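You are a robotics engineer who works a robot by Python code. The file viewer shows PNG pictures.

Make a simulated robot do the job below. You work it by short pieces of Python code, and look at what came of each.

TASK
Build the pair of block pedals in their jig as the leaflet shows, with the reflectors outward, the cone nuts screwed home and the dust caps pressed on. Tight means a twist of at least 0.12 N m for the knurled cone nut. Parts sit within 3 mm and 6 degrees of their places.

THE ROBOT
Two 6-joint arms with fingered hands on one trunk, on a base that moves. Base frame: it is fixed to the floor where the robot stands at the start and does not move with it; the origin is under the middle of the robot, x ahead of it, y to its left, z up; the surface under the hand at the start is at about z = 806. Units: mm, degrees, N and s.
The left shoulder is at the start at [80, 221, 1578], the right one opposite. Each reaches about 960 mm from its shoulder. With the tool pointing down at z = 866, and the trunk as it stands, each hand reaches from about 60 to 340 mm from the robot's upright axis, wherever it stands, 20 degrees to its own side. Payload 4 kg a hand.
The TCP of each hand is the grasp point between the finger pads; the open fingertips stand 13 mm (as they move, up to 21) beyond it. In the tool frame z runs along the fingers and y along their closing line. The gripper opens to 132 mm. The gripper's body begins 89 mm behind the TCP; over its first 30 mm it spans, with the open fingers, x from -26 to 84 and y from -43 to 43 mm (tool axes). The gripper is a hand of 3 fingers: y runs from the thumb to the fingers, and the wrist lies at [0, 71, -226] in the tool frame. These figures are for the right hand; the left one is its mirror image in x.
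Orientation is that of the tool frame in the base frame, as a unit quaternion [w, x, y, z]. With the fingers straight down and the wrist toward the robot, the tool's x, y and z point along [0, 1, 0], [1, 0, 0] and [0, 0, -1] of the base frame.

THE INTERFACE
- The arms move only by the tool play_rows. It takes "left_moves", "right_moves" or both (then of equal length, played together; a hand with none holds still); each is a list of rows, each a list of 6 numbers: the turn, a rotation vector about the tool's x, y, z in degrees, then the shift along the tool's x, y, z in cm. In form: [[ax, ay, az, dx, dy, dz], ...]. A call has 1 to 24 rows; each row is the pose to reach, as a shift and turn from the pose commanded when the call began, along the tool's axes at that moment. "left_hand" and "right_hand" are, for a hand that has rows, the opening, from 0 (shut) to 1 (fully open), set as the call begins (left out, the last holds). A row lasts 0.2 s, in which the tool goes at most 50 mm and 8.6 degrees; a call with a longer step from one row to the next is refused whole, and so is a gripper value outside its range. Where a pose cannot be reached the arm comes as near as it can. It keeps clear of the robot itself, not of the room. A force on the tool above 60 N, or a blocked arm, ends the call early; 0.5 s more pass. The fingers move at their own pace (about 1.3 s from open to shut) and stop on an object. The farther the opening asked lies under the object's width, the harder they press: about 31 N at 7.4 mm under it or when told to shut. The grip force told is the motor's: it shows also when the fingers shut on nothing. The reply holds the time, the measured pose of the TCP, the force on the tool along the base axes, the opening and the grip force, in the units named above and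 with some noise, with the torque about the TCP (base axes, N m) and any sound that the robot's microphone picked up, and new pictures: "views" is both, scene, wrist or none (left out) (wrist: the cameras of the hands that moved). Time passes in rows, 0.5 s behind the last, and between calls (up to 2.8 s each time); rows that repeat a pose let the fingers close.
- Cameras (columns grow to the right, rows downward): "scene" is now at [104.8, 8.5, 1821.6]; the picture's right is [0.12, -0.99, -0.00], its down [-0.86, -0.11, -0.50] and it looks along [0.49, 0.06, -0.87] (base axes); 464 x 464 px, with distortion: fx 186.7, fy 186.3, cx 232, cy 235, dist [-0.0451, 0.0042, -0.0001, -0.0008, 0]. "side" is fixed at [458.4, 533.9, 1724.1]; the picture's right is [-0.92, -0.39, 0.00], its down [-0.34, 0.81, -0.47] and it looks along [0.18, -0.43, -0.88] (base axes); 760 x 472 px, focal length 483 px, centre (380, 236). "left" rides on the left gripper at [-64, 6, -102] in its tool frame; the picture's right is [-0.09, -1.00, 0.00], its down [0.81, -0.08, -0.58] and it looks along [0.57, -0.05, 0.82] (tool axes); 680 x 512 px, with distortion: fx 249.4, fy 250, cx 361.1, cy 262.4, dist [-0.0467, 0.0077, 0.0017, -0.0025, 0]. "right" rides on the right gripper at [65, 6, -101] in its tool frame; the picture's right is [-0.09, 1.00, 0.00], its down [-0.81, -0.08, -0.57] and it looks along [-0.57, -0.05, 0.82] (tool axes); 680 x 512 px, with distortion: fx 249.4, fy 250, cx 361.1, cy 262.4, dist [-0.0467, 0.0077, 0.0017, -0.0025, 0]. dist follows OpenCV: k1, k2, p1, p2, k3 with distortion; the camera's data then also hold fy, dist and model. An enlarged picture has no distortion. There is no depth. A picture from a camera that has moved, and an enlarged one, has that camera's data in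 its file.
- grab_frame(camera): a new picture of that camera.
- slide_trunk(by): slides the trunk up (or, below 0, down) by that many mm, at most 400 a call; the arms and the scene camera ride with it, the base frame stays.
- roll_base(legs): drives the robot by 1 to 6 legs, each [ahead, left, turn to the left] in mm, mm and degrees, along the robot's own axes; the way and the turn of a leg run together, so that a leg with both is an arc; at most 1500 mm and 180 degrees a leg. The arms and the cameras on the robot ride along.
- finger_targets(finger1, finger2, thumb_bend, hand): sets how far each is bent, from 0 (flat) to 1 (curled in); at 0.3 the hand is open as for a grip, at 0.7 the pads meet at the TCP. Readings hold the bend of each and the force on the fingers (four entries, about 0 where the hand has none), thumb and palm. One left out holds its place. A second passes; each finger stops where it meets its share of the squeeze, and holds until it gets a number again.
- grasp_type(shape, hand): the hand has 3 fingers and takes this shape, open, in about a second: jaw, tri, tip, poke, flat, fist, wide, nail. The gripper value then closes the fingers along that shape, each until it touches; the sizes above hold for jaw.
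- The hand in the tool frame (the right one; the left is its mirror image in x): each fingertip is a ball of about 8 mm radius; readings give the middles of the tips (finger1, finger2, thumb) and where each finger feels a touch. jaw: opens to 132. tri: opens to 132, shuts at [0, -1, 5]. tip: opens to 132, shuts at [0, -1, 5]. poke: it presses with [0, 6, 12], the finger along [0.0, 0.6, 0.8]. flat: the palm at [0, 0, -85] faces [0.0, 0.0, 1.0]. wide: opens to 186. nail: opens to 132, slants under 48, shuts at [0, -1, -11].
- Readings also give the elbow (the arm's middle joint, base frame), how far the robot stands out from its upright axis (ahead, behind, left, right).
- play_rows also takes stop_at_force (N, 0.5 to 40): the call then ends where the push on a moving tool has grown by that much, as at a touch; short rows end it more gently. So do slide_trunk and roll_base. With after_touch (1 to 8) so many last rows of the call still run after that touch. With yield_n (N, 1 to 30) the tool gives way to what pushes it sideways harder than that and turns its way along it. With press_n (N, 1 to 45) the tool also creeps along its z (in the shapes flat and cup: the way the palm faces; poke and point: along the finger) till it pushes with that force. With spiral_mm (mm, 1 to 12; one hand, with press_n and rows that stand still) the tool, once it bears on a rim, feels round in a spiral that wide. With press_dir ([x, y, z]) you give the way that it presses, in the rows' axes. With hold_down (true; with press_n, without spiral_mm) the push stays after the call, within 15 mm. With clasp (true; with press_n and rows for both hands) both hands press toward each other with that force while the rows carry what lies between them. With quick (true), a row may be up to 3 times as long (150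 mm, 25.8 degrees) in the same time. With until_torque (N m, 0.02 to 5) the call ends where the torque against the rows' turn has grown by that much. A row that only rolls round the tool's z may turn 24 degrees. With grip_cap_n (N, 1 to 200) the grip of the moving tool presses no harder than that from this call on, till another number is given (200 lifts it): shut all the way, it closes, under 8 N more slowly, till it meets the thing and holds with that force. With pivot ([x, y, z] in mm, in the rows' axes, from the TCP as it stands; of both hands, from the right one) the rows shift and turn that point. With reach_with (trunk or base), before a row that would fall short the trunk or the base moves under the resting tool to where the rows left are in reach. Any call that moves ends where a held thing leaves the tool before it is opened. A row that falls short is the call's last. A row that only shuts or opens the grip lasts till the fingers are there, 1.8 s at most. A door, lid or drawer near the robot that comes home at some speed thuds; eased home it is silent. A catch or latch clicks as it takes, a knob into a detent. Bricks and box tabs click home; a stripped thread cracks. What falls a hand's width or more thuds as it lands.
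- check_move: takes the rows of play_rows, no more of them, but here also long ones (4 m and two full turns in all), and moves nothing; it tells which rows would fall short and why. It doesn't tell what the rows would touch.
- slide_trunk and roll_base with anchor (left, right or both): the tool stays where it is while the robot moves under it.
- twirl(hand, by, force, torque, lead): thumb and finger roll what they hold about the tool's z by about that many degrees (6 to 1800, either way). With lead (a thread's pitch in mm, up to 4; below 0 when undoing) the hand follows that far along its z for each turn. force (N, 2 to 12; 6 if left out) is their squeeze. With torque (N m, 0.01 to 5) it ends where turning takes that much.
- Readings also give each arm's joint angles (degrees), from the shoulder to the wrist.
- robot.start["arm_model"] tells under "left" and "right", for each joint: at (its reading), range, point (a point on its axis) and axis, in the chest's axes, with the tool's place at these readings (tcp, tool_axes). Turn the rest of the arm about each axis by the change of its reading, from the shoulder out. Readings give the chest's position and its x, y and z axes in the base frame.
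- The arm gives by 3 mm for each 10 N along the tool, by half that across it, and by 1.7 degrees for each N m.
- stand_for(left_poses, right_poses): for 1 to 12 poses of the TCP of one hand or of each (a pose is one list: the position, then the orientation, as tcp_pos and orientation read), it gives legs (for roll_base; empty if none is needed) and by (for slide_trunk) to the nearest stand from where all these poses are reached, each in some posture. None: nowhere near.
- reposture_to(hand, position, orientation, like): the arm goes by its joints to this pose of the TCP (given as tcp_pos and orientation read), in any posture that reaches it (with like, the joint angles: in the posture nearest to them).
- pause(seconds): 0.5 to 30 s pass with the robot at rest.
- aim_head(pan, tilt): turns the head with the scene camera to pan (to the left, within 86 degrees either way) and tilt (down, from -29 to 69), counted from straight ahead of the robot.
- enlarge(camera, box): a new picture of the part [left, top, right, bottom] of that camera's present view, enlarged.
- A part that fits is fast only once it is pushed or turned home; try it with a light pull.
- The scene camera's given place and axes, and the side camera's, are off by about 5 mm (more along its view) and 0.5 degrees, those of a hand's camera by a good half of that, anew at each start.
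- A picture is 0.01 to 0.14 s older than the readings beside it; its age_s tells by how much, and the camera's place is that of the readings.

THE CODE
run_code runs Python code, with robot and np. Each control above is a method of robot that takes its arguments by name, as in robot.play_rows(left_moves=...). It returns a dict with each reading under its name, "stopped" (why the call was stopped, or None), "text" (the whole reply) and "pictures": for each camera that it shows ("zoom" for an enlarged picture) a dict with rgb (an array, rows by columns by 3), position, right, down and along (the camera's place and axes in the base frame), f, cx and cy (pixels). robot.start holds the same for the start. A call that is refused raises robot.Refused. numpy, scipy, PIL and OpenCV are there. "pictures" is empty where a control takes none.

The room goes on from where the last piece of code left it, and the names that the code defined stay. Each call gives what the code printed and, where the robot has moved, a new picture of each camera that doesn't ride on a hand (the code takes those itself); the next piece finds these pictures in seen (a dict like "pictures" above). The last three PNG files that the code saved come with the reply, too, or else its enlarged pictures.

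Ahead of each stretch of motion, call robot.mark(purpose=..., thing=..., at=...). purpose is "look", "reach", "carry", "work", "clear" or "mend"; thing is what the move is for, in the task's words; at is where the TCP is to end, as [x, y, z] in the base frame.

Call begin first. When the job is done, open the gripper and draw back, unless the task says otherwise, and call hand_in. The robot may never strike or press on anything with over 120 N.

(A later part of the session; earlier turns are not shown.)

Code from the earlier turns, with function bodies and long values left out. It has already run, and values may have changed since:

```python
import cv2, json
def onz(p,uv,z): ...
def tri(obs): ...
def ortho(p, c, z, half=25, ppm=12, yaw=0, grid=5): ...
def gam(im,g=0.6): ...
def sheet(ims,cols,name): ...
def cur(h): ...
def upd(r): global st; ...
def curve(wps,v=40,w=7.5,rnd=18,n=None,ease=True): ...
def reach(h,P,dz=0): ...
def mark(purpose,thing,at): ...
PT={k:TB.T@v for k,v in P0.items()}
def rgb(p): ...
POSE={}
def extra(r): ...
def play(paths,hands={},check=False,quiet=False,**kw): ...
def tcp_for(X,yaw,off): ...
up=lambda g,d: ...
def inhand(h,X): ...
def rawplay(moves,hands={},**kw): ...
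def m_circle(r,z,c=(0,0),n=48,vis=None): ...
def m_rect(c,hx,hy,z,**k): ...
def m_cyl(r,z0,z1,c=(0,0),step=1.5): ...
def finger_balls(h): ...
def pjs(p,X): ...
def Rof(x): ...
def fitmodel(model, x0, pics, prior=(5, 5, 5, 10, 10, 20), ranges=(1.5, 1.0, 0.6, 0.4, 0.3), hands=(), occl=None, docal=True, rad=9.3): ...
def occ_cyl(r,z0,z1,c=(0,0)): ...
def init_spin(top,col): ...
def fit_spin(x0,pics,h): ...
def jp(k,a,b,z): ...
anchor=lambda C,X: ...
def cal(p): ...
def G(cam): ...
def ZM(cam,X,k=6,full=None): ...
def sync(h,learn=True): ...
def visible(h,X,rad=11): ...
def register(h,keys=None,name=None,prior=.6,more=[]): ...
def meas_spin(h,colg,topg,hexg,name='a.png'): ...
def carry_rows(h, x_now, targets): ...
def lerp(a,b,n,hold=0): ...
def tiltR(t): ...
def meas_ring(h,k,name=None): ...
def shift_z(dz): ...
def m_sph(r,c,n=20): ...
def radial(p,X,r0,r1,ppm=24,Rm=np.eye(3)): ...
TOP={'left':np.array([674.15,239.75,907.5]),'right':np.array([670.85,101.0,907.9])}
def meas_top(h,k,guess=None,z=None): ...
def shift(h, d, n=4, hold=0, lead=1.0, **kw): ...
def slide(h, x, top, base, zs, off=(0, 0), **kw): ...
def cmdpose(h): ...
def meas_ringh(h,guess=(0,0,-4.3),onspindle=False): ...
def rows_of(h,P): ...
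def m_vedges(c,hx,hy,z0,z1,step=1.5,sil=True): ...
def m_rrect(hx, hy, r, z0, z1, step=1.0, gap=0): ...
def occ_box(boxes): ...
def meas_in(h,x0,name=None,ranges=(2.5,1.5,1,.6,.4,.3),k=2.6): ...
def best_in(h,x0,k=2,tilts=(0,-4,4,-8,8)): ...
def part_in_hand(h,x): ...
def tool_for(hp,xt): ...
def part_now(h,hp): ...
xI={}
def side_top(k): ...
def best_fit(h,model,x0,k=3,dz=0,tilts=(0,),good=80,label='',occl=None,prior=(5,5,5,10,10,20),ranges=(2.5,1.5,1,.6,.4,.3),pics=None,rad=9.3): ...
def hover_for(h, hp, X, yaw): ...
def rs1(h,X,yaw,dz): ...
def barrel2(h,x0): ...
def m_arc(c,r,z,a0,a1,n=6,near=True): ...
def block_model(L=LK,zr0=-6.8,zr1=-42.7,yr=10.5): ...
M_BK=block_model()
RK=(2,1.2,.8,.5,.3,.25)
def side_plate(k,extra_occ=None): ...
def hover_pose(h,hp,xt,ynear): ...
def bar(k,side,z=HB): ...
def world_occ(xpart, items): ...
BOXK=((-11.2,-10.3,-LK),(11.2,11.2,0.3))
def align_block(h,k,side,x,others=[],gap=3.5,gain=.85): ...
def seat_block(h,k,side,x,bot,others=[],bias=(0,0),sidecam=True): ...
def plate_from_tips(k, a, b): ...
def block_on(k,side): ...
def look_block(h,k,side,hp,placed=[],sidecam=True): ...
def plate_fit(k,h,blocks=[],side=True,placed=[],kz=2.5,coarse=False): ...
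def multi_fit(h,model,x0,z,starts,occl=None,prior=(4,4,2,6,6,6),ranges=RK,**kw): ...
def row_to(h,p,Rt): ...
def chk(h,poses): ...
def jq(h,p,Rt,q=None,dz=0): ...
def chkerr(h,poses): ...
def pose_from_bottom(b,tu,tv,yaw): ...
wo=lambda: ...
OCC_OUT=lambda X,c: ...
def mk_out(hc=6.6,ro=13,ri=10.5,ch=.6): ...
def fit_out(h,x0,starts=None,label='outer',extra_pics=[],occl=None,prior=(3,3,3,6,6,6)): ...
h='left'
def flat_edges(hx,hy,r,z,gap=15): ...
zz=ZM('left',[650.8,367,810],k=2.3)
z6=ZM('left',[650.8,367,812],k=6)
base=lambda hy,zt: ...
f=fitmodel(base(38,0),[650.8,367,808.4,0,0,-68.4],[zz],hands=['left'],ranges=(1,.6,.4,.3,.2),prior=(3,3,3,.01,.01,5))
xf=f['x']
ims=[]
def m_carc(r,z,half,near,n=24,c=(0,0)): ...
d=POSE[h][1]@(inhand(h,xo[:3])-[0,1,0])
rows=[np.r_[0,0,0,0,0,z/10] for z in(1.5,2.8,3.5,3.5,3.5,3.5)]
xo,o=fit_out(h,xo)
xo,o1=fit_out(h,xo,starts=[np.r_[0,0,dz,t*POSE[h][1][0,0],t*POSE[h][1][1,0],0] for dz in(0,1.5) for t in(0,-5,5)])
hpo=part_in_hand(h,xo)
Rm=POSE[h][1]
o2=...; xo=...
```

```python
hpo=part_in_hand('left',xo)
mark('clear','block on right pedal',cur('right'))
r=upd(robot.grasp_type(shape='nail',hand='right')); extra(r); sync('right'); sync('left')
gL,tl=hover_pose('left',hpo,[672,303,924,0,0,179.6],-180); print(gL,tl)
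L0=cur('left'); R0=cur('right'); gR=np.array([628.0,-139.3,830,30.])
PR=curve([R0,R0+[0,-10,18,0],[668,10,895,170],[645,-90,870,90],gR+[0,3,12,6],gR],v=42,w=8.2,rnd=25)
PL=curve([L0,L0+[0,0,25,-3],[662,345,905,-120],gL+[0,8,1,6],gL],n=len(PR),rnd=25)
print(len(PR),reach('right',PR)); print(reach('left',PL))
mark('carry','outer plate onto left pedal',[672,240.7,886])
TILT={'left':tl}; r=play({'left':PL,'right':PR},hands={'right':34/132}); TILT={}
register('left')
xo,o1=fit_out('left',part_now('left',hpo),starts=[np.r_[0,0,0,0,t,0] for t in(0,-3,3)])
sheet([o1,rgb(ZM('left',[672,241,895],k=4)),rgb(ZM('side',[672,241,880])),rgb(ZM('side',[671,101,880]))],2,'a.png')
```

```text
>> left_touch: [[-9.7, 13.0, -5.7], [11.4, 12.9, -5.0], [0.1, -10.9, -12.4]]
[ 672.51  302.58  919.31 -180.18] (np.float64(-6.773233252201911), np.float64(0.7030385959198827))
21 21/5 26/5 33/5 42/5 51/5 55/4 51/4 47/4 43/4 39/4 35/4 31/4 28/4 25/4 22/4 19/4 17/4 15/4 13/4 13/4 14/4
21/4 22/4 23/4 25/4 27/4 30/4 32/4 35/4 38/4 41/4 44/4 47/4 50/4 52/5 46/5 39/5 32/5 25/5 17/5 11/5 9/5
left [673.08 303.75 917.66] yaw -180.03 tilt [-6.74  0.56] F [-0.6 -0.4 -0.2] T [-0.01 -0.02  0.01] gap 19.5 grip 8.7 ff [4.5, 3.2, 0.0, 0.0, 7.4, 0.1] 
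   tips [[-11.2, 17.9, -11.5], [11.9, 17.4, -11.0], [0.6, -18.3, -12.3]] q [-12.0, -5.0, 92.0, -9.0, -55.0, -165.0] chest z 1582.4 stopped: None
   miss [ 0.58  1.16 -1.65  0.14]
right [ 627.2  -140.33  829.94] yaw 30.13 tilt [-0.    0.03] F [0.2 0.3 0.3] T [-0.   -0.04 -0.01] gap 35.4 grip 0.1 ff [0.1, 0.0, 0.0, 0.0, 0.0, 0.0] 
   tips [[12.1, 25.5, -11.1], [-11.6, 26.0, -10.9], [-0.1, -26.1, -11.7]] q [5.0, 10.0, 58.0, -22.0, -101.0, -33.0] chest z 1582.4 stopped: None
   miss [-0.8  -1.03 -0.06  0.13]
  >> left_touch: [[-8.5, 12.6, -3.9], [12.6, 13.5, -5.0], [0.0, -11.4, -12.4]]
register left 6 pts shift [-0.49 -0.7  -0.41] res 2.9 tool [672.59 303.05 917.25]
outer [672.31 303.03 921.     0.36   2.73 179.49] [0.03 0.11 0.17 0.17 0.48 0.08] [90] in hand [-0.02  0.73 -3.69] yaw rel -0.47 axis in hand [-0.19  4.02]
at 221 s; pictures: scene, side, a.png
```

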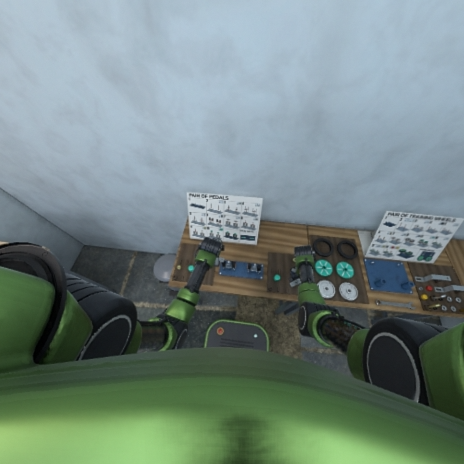

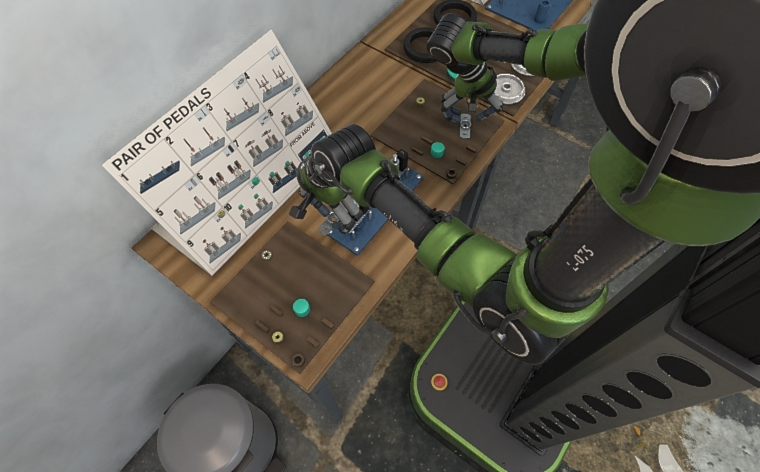

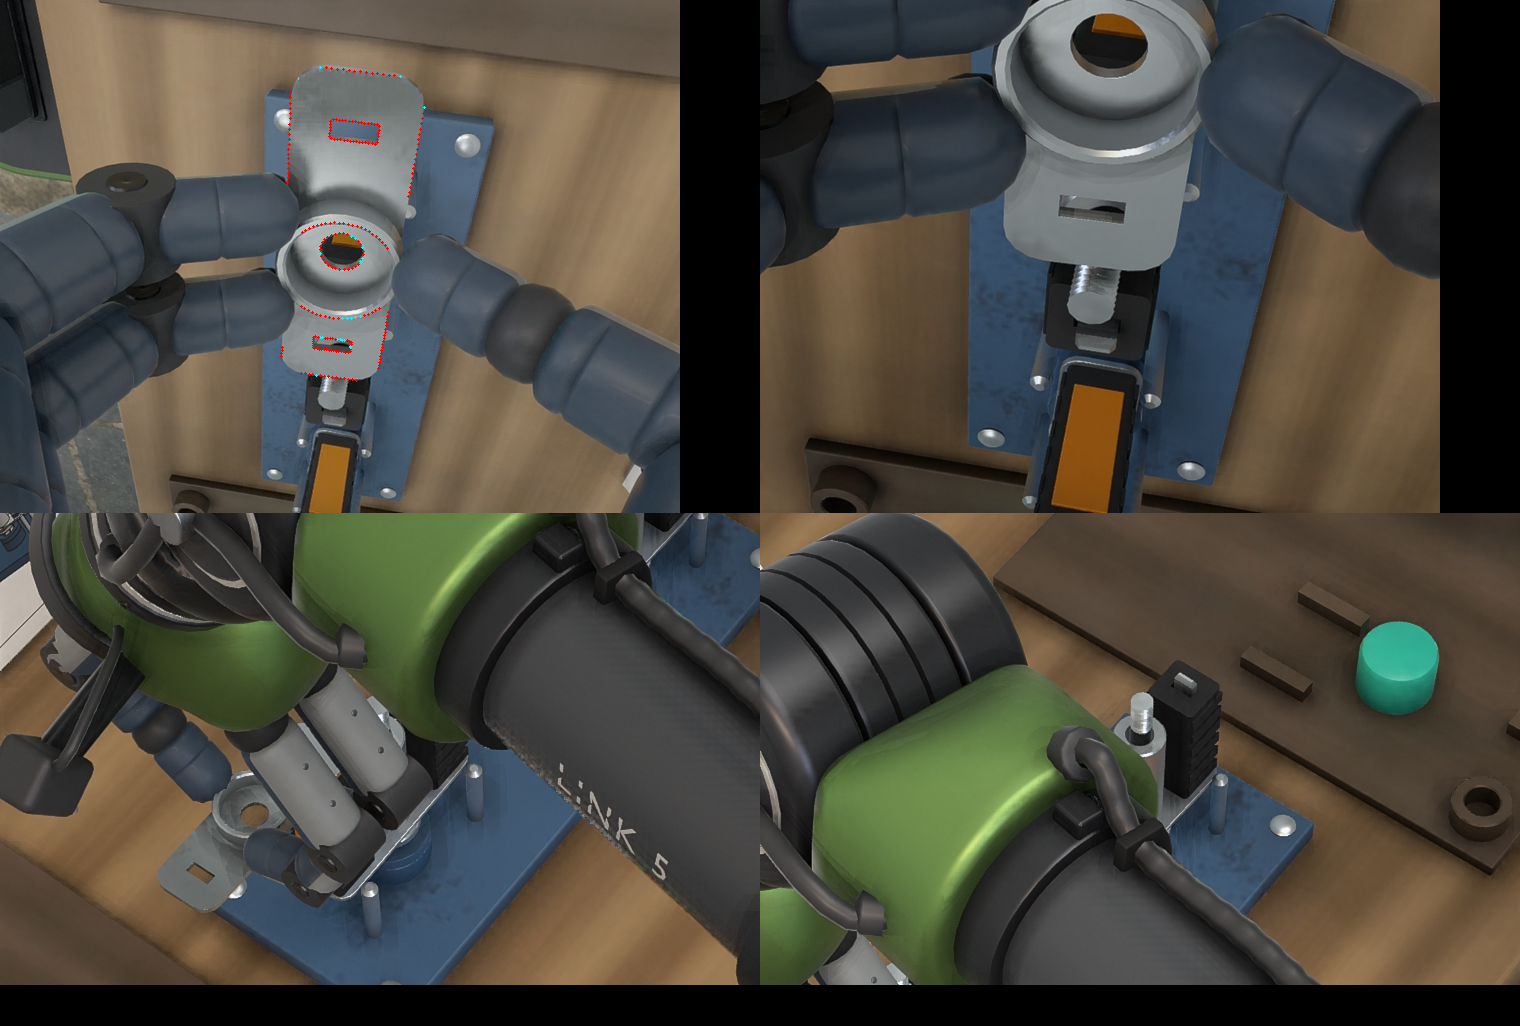

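```python
h='left'; k='left'
z=ZM(h,[672,236,902],k=6)
im=ortho(cal(z),[672,241],907.6,half=12,ppm=24,yaw=0,grid=2); im2=ortho(cal(z),[672,214],894.3,half=12,ppm=24,yaw=0,grid=2)
sheet([gam(rgb(z),.8),gam(im,.8),gam(im2,.7)],2,'a.png')
```

```text
at 221 s; pictures: a.png
```

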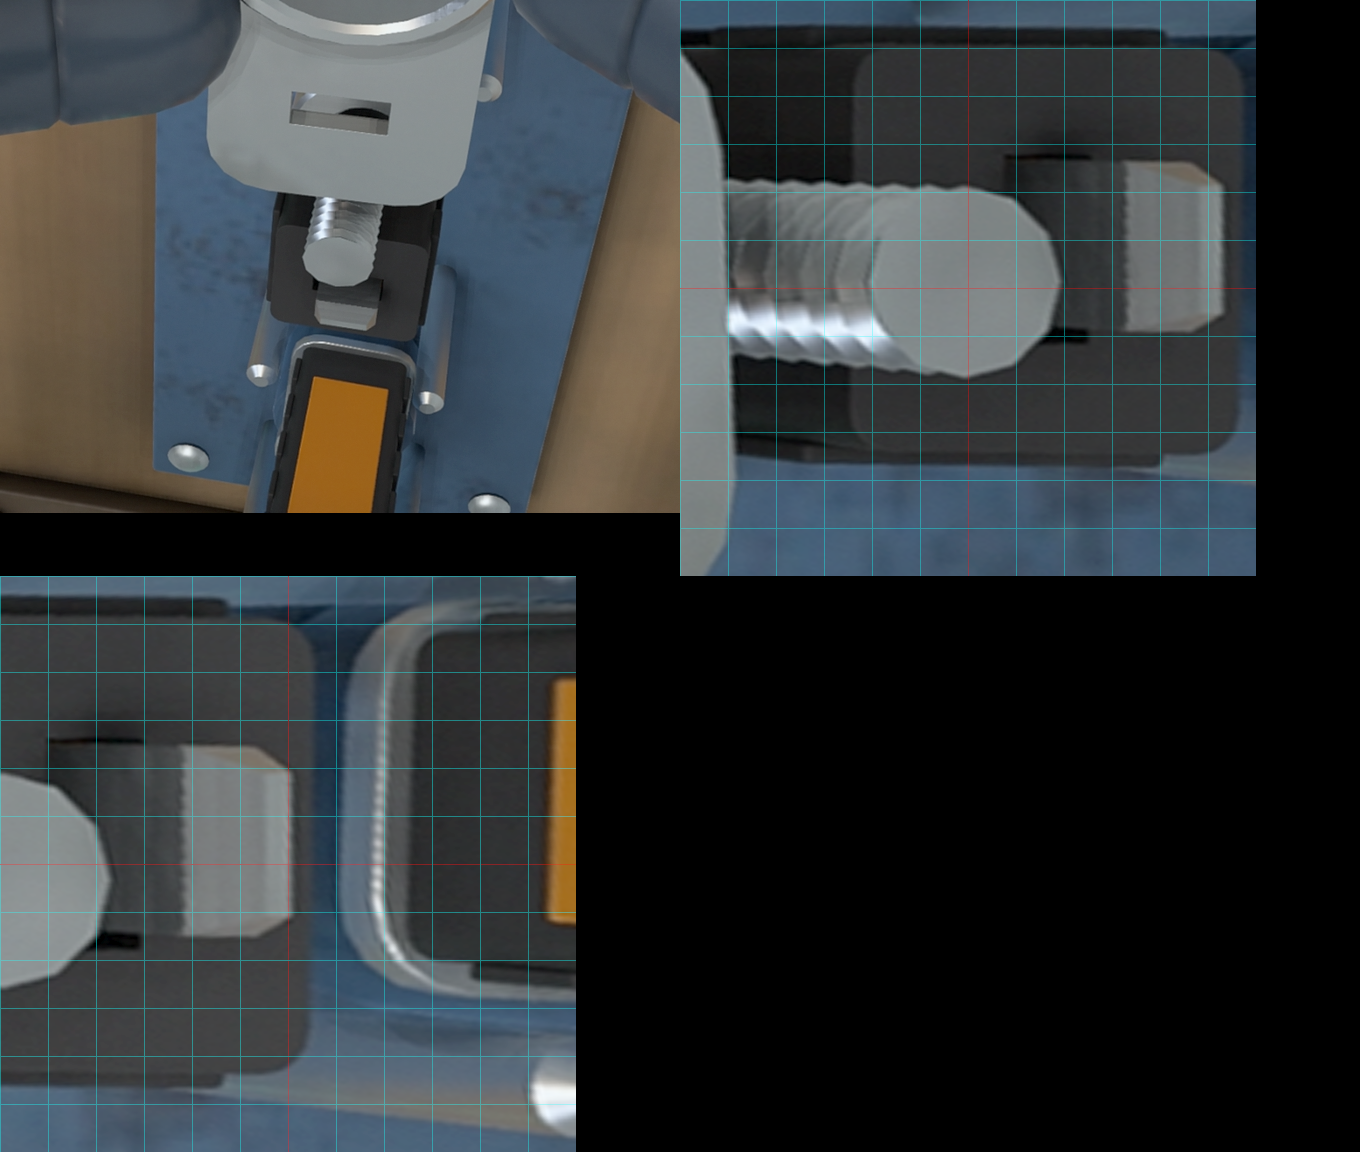

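```python
TOP[k]=np.array([672.25,241.1,907.6]); hpo=part_in_hand(h,xo)
xt=np.array([672.3,241.2,913.8,0,0,179.1])
T=lerp(xo,xt,5,hold=1)
for i,zz_ in enumerate((920.5,919.5,918,915.8,913.8,913.8)): T[i][2]=zz_
r=rawplay({h:carry_rows(h,xo,T)}); register(h)
xo,o1=fit_out(h,part_now(h,hpo),starts=[np.r_[0,0,0,0,t,0] for t in(0,-3,3)])
xI[k]=np.array([672.3,241,839.3,-.3,1,179.1])
ov=plate_fit(k,h,[],side=True,placed=[1,-1],coarse=True)
print('hole - top',xo[:3]-TOP[k])
sheet([o1,ov[0],ov[-1],rgb(ZM('side',[672,241,895]))],2,'a.png')
```

```text
left [672.21 240.8  912.19] yaw -180.38 tilt [-4.17  0.09] F [-0.4  0.4 -0.1] T [0.03 0.01 0.02] gap 19.3 grip 9.0 ff [4.9, 4.2, 0.0, 0.0, 6.2, 0.0] 
   tips [[-11.4, 17.0, -9.7], [11.4, 16.5, -10.7], [0.6, -18.3, -12.3]] q [-22.0, -3.0, 89.0, -16.0, -53.0, -153.0] chest z 1582.4 stopped: None
  >> left_touch: [[-7.5, 11.8, -5.3], [7.1, 11.8, -5.4], [0.2, -11.3, -10.7]]
register left 4 pts shift [-0.49 -0.14 -0.3 ] res 2.9 tool [671.72 240.66 911.89]
outer [671.35 240.52 914.52   0.1   -4.05 178.28] [0.03 0.13 0.2  0.17 0.5  0.08] [88] in hand [ 0.14  0.56 -2.6 ] yaw rel -1.34 axis in hand [0.06 8.19]
plate left [672.84 239.33 838.22  -2.95  -1.05 179.48] [0.1  0.21 0.19 0.16 0.17 0.15] [29, 32, 26, 78] tips [672.09 269.13 891.95] [671.58 215.21 894.72]
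hole - top [-0.9  -0.58  6.92]
at 222 s; pictures: scene, side, a.png
```

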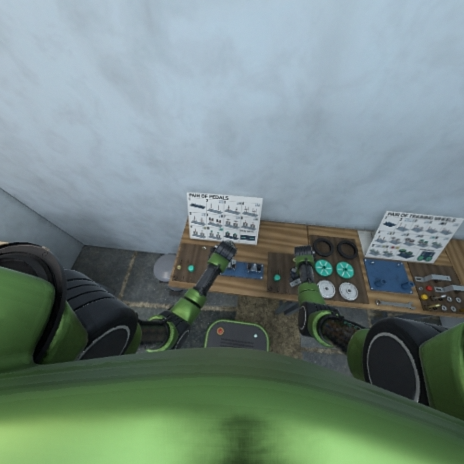

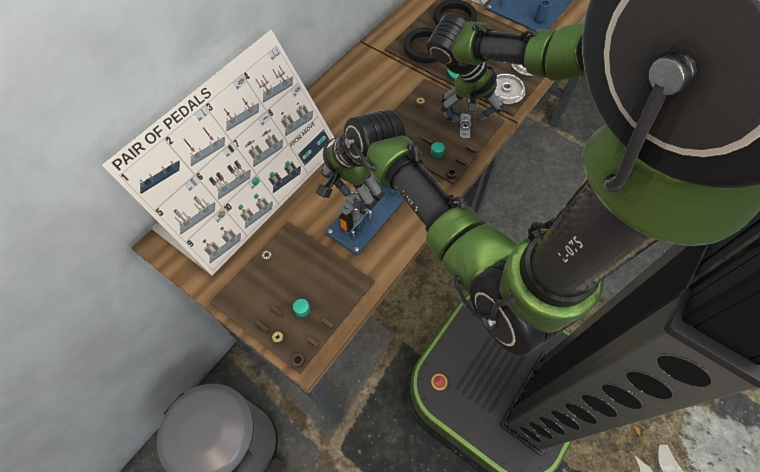

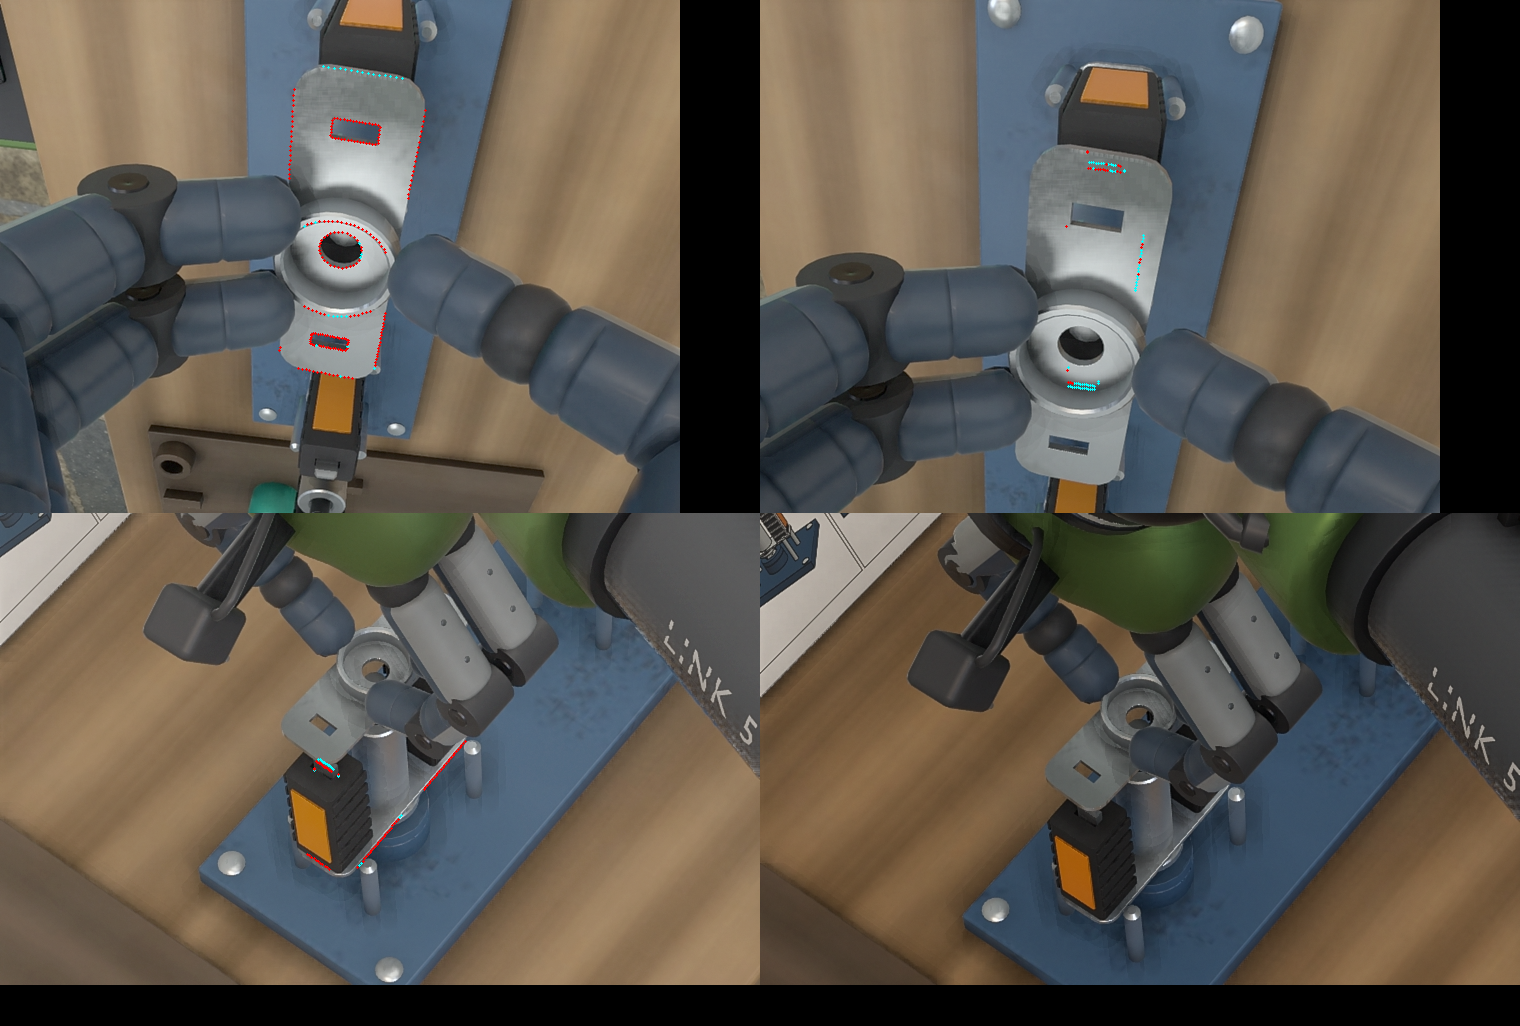

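```python
xI[k]=np.array([672.3,241,839.3,-.3,1,179.1])
BOXO=([-12,-38,-2],[12,38,0]); 
xb0=block_on(k,1); print(xb0)
wo=world_occ(xb0,[(xo,*BOXO)])
pics=[ZM(h,xb0[:3]+[0,5,-20],k=5),ZM('side',xb0[:3]-[0,0,20])]
f=fitmodel(M_BK,xb0,pics,hands=[h],occl=wo,ranges=RK,prior=(2,2,.5,2,2,2)); print(f['x'],f['sd'],f['inl'])
zs=ZM('side',[672.5,268,894]); 
im=ortho(cal(zs),[672.5,268.3],894.3,half=10,ppm=24,yaw=0,grid=2)
sheet(f['ov']+[gam(im,.7)],2,'a.png')
```

```text
[673.59 268.26 888.64  -0.3    1.    -0.9 ]
[672.7  269.18 888.6   -0.23   0.01   0.58] [0.04 0.04 0.13 0.06 0.07 0.25] [99, 70]
at 222 s; pictures: a.png
```

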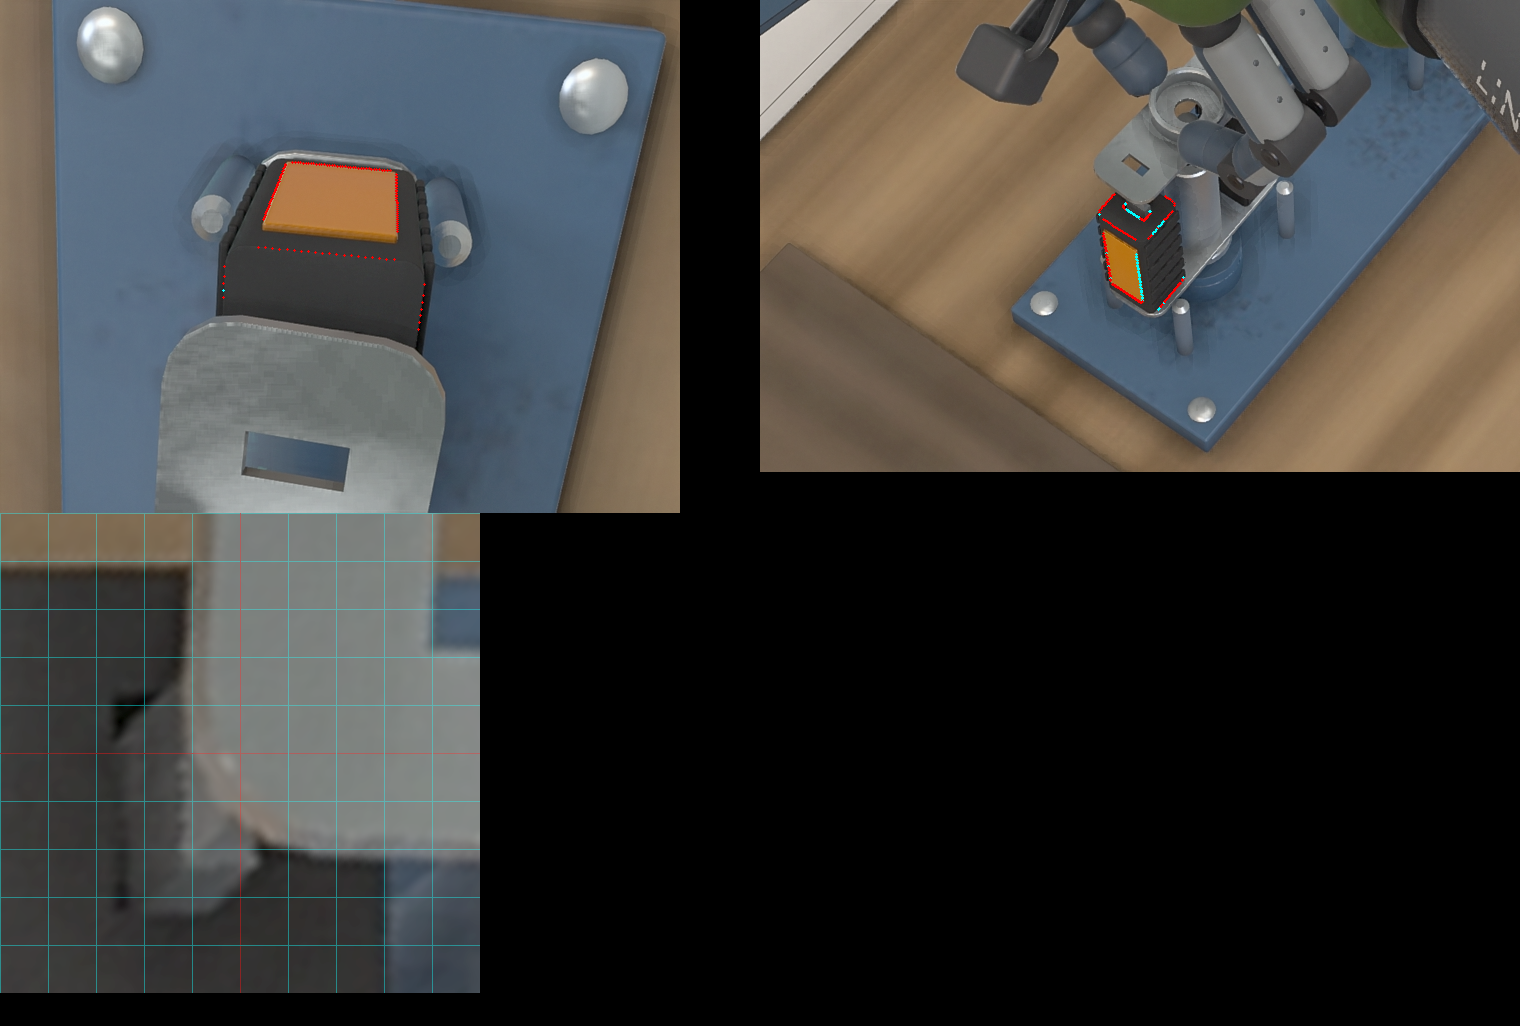

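```python
hpo=part_in_hand(h,xo)
T=[np.array(t) for t in [(672.0,240.9,914,0,-2.8,179),(672.25,241.1,912.8,0,-1.8,179.6),(672.25,241.1,911.2,0,-1.2,180),(672.25,241.1,909.4,0,-.8,180.2),(672.3,241.15,907,0,-.4,180.2),(672.45,241.3,903.5,0,0,180.2),(672.65,241.45,900,0,0,180.2),(672.7,241.5,897.5,0,0,180.2),(672.7,241.5,895.5,0,0,180.2),(672.7,241.5,893.5,0,0,180.2),(672.7,241.5,891.7,0,0,180.2),(672.7,241.5,890.2,0,0,180.2),(672.7,241.5,888.8,0,0,180.2)]]
r=rawplay({h:carry_rows(h,xo,T)},stop_at_force=2.5); register(h)
xo,o1=fit_out(h,part_now(h,hpo),starts=[np.r_[0,0,dz,0,t,0] for t in(0,-3,3) for dz in(0,2)])
sheet([o1,rgb(ZM('side',[672,241,885]))],2,'a.png')
```

```text
left [673.01 241.53 886.58] yaw -178.90 tilt [-7.92  0.05] F [-0.3  0.2 -0.5] T [ 0.04 -0.01 -0.01] gap 19.2 grip 9.0 ff [5.1, 5.2, 0.0, 0.0, 7.4, 0.0] 
   tips [[-11.4, 17.0, -9.7], [11.4, 16.5, -10.7], [0.6, -18.3, -12.3]] q [-21.0, -0.0, 82.0, -15.0, -53.0, -152.0] chest z 1582.4 stopped: stopped in row 13 (left hand): the force on the tool changed by as much as was asked; the commanded pose now lies on the row's line, as far along as the tool got
  >> left_touch: [[-7.0, 12.2, -4.8], [6.3, 12.0, -5.3], [-0.7, -11.0, -10.9]]
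  >> stopped in row 13 (left hand): the force on the tool changed by as much as was asked; the commanded pose now lies on the row's line, as far along as the tool got
register left 6 pts shift [ 0.   -0.79  1.05] res 1.9 tool [673.02 240.74 887.63]
outer [672.86 240.69 890.69   0.06   0.44 180.1 ] [0.03 0.14 0.21 0.18 0.54 0.08] [76] in hand [ 0.04  0.58 -3.01] yaw rel -1.0 axis in hand [-0.13  7.49]
at 226 s; pictures: scene, side, a.png
```

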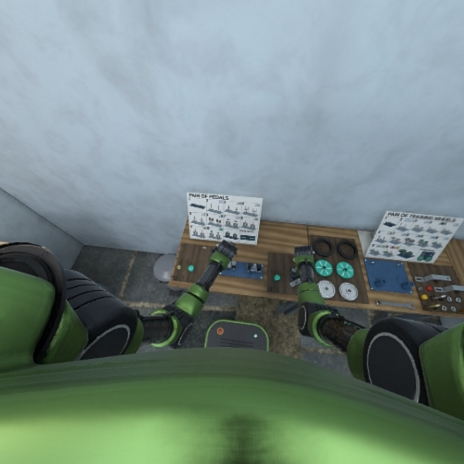

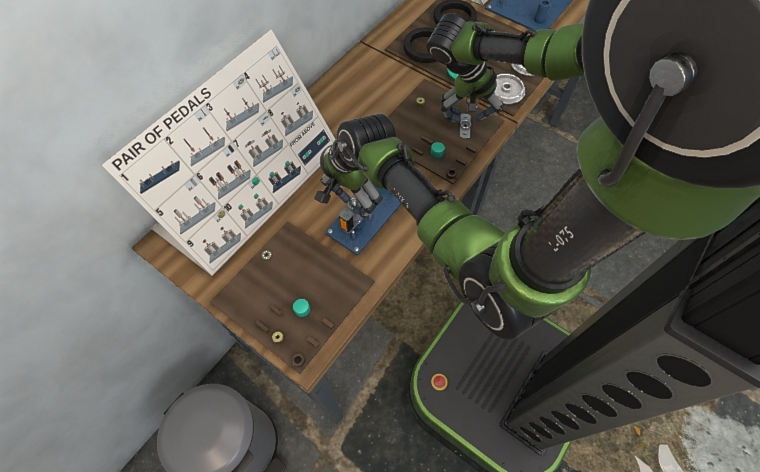

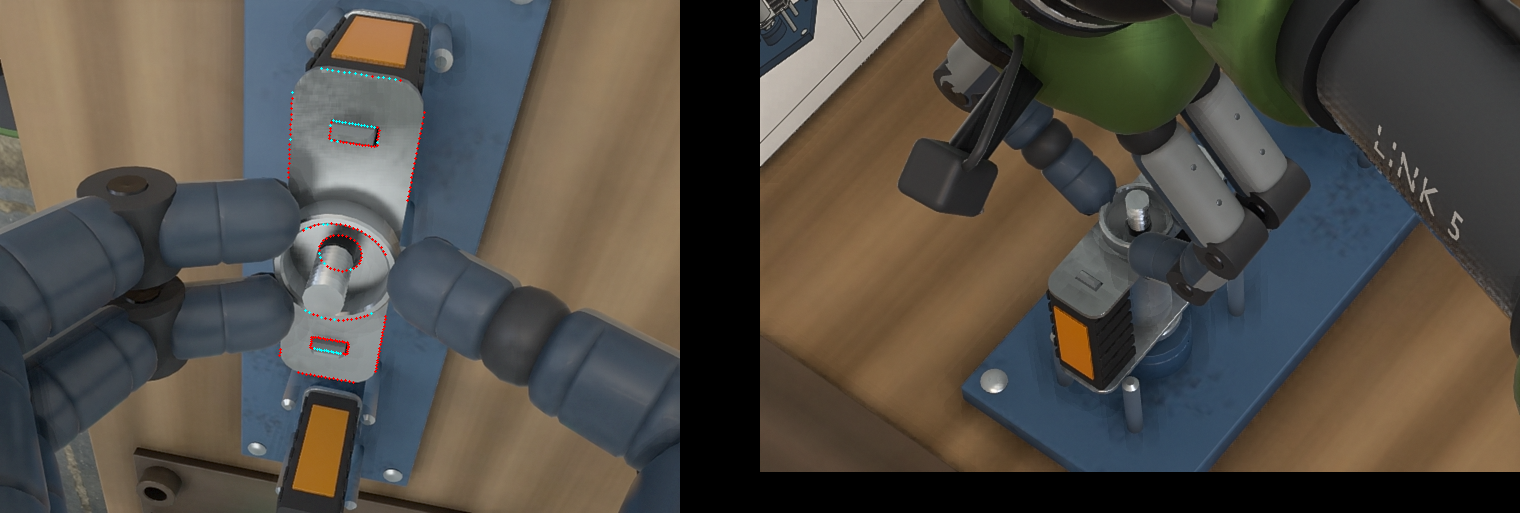

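```python
XO={'left':xo}
fs=cal(G('side')); fc=cal(G('scene'))
print('bottom',onz(fs,[[210,274],[338,175]],802))
print(tri([(fs,(104,163)),(fc,(187,193))]),tri([(fs,(271,30)),(fc,(263,198))]))
print({k_:v.round(1).tolist() for k_,v in PT.items() if k_[0] in 'LR'})
for y in(-120,-135,-150,-160): print(y,rs1('left',[781.8,409.9,804],y,0),rs1('left',[781.8,409.9,830],y,0))
sheet([rgb(ZM('side',[790,410,820],k=3))],1,'a.png')
```

```text
bottom [[849.64 510.64 802.  ]
 [791.06 157.11 802.  ]]
(array([ 984.31,  505.64, 1069.99]), [2.1349440169607132, 2.1349440169607456]) (array([ 992.07,   90.46, 1063.28]), [1.656072690615357, 1.6560726906154828])
{'Lbarrel': [685.5, 439.5, 855.3], 'Linner': [742.8, 489.4, 811.9], 'Lbar1': [731.0, 465.1, 867.4], 'Lbar2': [754.9, 513.3, 867.4], 'Lnut': [640.7, 528.9, 818.4], 'Lspin': [580.9, 539.1, 902.8], 'LringA': [582.4, 400.8, 808.6], 'LringB': [781.8, 409.9, 808.6], 'Lblk1': [731.1, 419.5, 855.6], 'Lcorner': [562.8, 553.3, 806.9], 'Router': [628.0, -139.3, 807.7], 'RringA': [644.5, -204.9, 808.6], 'RringB': [697.9, -194.3, 808.6], 'Rblk1': [708.7, -140.7, 855.6], 'Rblk2': [761.8, -177.7, 855.6], 'Rnut': [758.5, -134.6, 818.4], 'Rbarrel': [658.5, -75.4, 855.3], 'Rbar1': [749.3, -72.1, 868.5], 'Rspin': [577.4, 4.4, 902.8], 'Lblk2': [745.5, 376.3, 855.6], 'Louter': [651.1, 367.2, 807.7], 'Lslot1': [676.2, 377.1, 807.7], 'Lslot2': [625.9, 357.2, 807.7], 'Lcorner2': [563.7, 320.3, 806.8], 'Rinner': [734.4, -50.5, 811.9], 'Rbar2': [721.7, -25.3, 868.6], 'Rslot1': [614.5, -115.9, 807.7], 'Rslot2': [641.5, -162.7, 807.7], 'Rcorner': [562.6, -210.1, 806.9], 'Rcorner2': [799.0, 21.0, 806.7], 'Lcap': [641.2, 454.2, 824.8], 'Rcap': [640.1, -29.6, 824.8]}
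-120  14/2(e16)  37/2(e39)
-135  29/2(e31)  43/2(e45)
-150  35/2(e37)  45/5(e49)
-160  35/5(e39)  27/5(e50)
at 226 s; pictures: a.png
```

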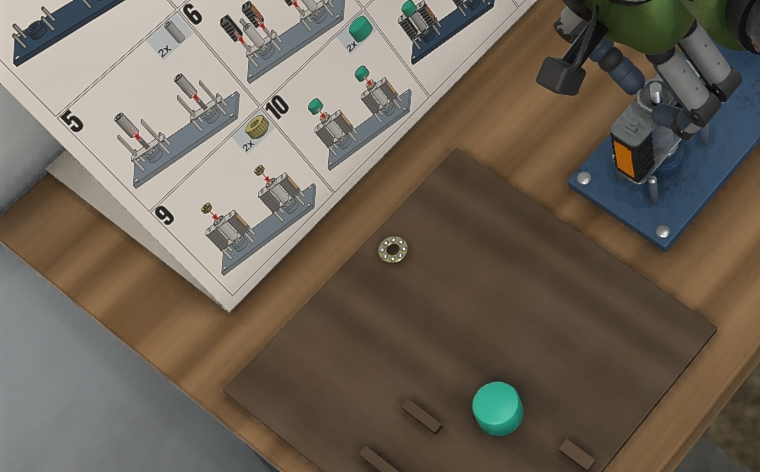

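```python
sync('right',learn=False)
xr,o1=fit_out('right',[628,-139.3,808.3,0,0,30],starts=[np.r_[du,dv,0,0,0,0] for du in(-1.5,0,1.5) for dv in(-1.5,0,1.5)],prior=(3,3,3,1,1,5))
mark('clear','outer plate on left pedal',cur('left'))
r=rawplay({'left':[np.zeros(6)]},hands={'left':40/132})
L0=cur('left'); R0=cur('right'); gL=np.array([781.8,409.9,824,-142.])
gR=tcp_for(xr[:3],xr[5],[0,1,0]); gR[2]=808.5; print(R0,gR)
PL=curve([L0,L0+[0,0,32,0],[700,300,915,-168],gL+[-6,-8,18,-2],gL],v=40,rnd=22)
PR=np.r_[[R0]*(len(PL)-5),curve([R0,up(gR,6),gR],n=5,rnd=4)]
print(reach('left',PL))
mark('reach','outer plate for right pedal (right hand), ball ring (left hand)',gR)
r=play({'left':PL,'right':PR})
xr,o1=fit_out('right',xr,prior=(3,3,3,1,1,5))
Y,ov=meas_ring('left','LringB')
sheet([o1,ov,rgb(ZM('side',[672,241,885])),rgb(ZM('side',[671,101,885]))],2,'a.png')
```

```text
outer [ 628.75 -139.04  808.47    0.33    0.28   30.07] [0.06 0.1  0.25 0.35 0.51 0.09] [87] in hand [ 0.65  1.6  21.53] yaw rel -0.11 axis in hand [-0.42  0.12]
left [672.85 241.42 886.79] yaw -178.90 tilt [-7.9   0.03] F [ 0.3  0.3 -0.4] T [-0.    0.01 -0.03] gap 39.4 grip 0.0 ff [0.0, 0.1, 0.0, 0.0, 0.1, 0.0] 
   tips [[-11.9, 26.5, -11.5], [11.6, 28.0, -11.0], [-0.2, -29.0, -11.4]] q [-21.0, -0.0, 82.0, -15.0, -53.0, -152.0] chest z 1582.4 stopped: None
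  >> left_mean force: [-0.04, 0.24, -0.09]
  >> right_mean force: [0.1, 0.04, 0.01]
[ 627.68 -140.42  830.     30.18] [ 627.88 -139.54  808.5    30.07]
24/5 25/5 28/5 33/5 39/5 46/5 49/2 42/2
left [781.87 410.34 823.86] yaw -142.18 tilt [ 0.   -0.15] F [0.  0.3 0.6] T [-0.02 -0.    0.03] gap 40.2 grip 0.1 ff [0.0, 0.0, 0.1, 0.0, 0.0, 0.0] 
   tips [[-11.6, 27.3, -11.4], [11.6, 28.0, -11.0], [-0.2, -29.0, -11.4]] q [-0.0, 17.0, 47.0, -40.0, -38.0, -114.0] chest z 1583.3 stopped: None
   miss [ 0.07  0.44 -0.14 -0.18]
right [ 627.04 -138.6   809.2 ] yaw 30.15 tilt [0.03 0.04] F [-0.  -0.3  0.8] T [-0.03 -0.02 -0.01] gap 35.4 grip 0.1 ff [0.1, 0.0, 0.0, 0.0, 0.1, 0.0] 
   tips [[12.1, 25.5, -11.1], [-11.6, 26.0, -10.9], [-0.1, -26.1, -11.7]] q [5.0, 12.0, 51.0, -22.0, -97.0, -31.0] chest z 1583.3 stopped: None
   miss [-0.84  0.94  0.7   0.08]
outer [ 628.1  -139.    808.55    0.41    0.18   29.99] [0.05 0.09 0.19 0.3  0.44 0.08] [89] in hand [-0.88  0.72  0.65] yaw rel -0.16 axis in hand [-0.42  0.  ]
LringB [-1.22  1.18  0.  ] in hand [-1.4   0.59 15.26]
at 229 s; pictures: scene, side, a.png
```

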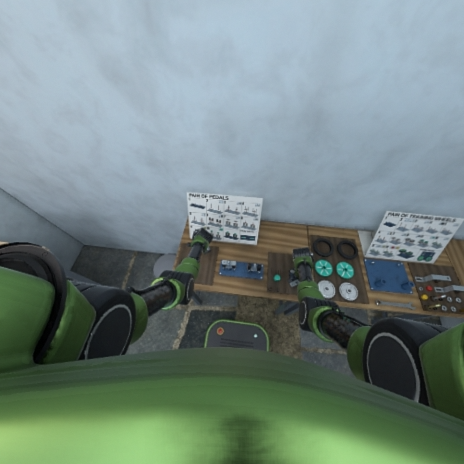

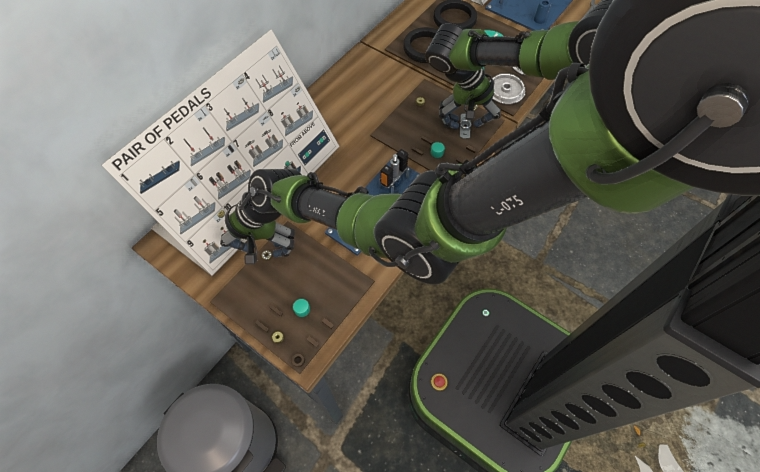

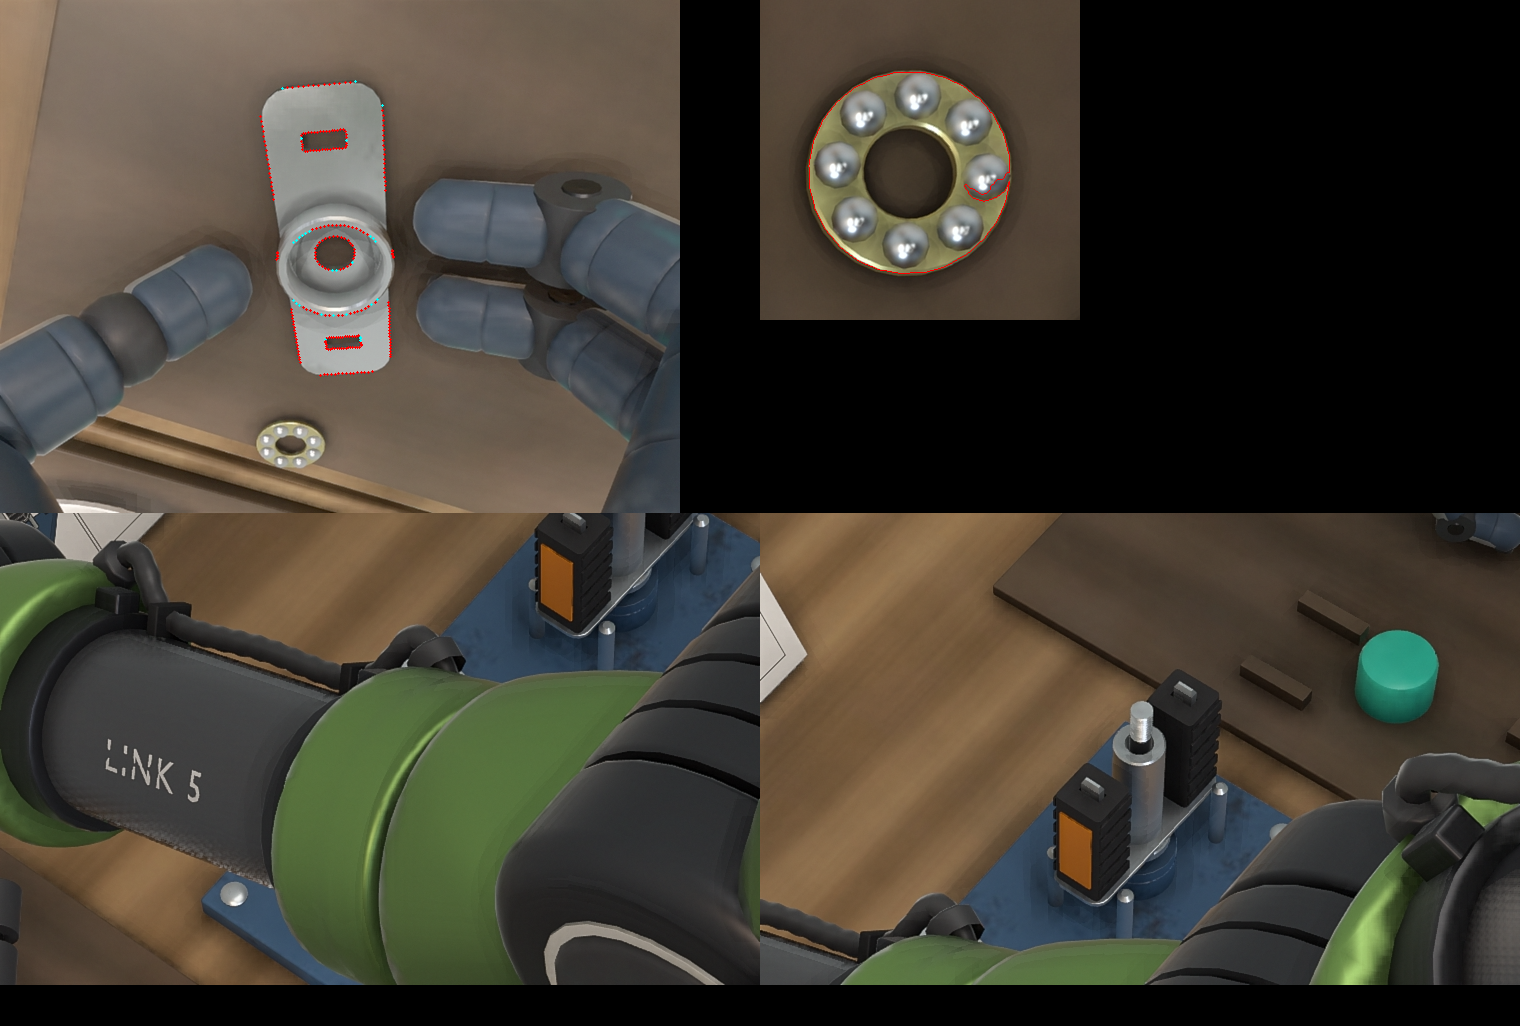

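```python
k='right'; xI[k]=np.array([671.2,101.2,839.3,0,0,179.5])
for it in range(2):
    xs,o3=side_plate(k,world_occ(xI[k],[(block_on(k,s),*BOXK) for s in(1,-1)])); xI[k]=xs
print(bar(k,1),bar(k,-1))
TOP[k]=np.array([671,101,907.6]); t,ov=side_top(k)
zs=ZM('side',[671,101,890]); ims=[o3,ov]
for s in(1,-1):
    xb0=block_on(k,s); f=fitmodel(M_BK,xb0,[zs],ranges=RK,prior=(2,2,.05,2,2,2),occl=lambda X,c:np.zeros(len(X),bool)); print(s,f['x'],f['inl'])
    ims.append(gam(ortho(cal(zs),bar(k,s)[:2],894.3,half=10,ppm=20,yaw=0,grid=2),.7))
sheet(ims,2,'a.png')
```

```text
plate right [670.8  101.09 839.29  -0.2    0.62 177.74] [0.09 0.2  0.1  0.22 0.24 0.19] [76]
plate right [670.8  101.11 839.29  -0.18   0.84 177.75] [0.09 0.21 0.1  0.23 0.25 0.2 ] [75]
[672.66 128.26 894.39] [670.55  74.3  894.58]
side top right [670.94 100.9  907.6 ] 4.177323901777752
1 [672.22 128.5  888.68   0.06  -0.23  -1.88] [71]
-1 [670.27  75.39 888.88  -0.26  -0.2  178.74] [74]
at 229 s; pictures: a.png
```

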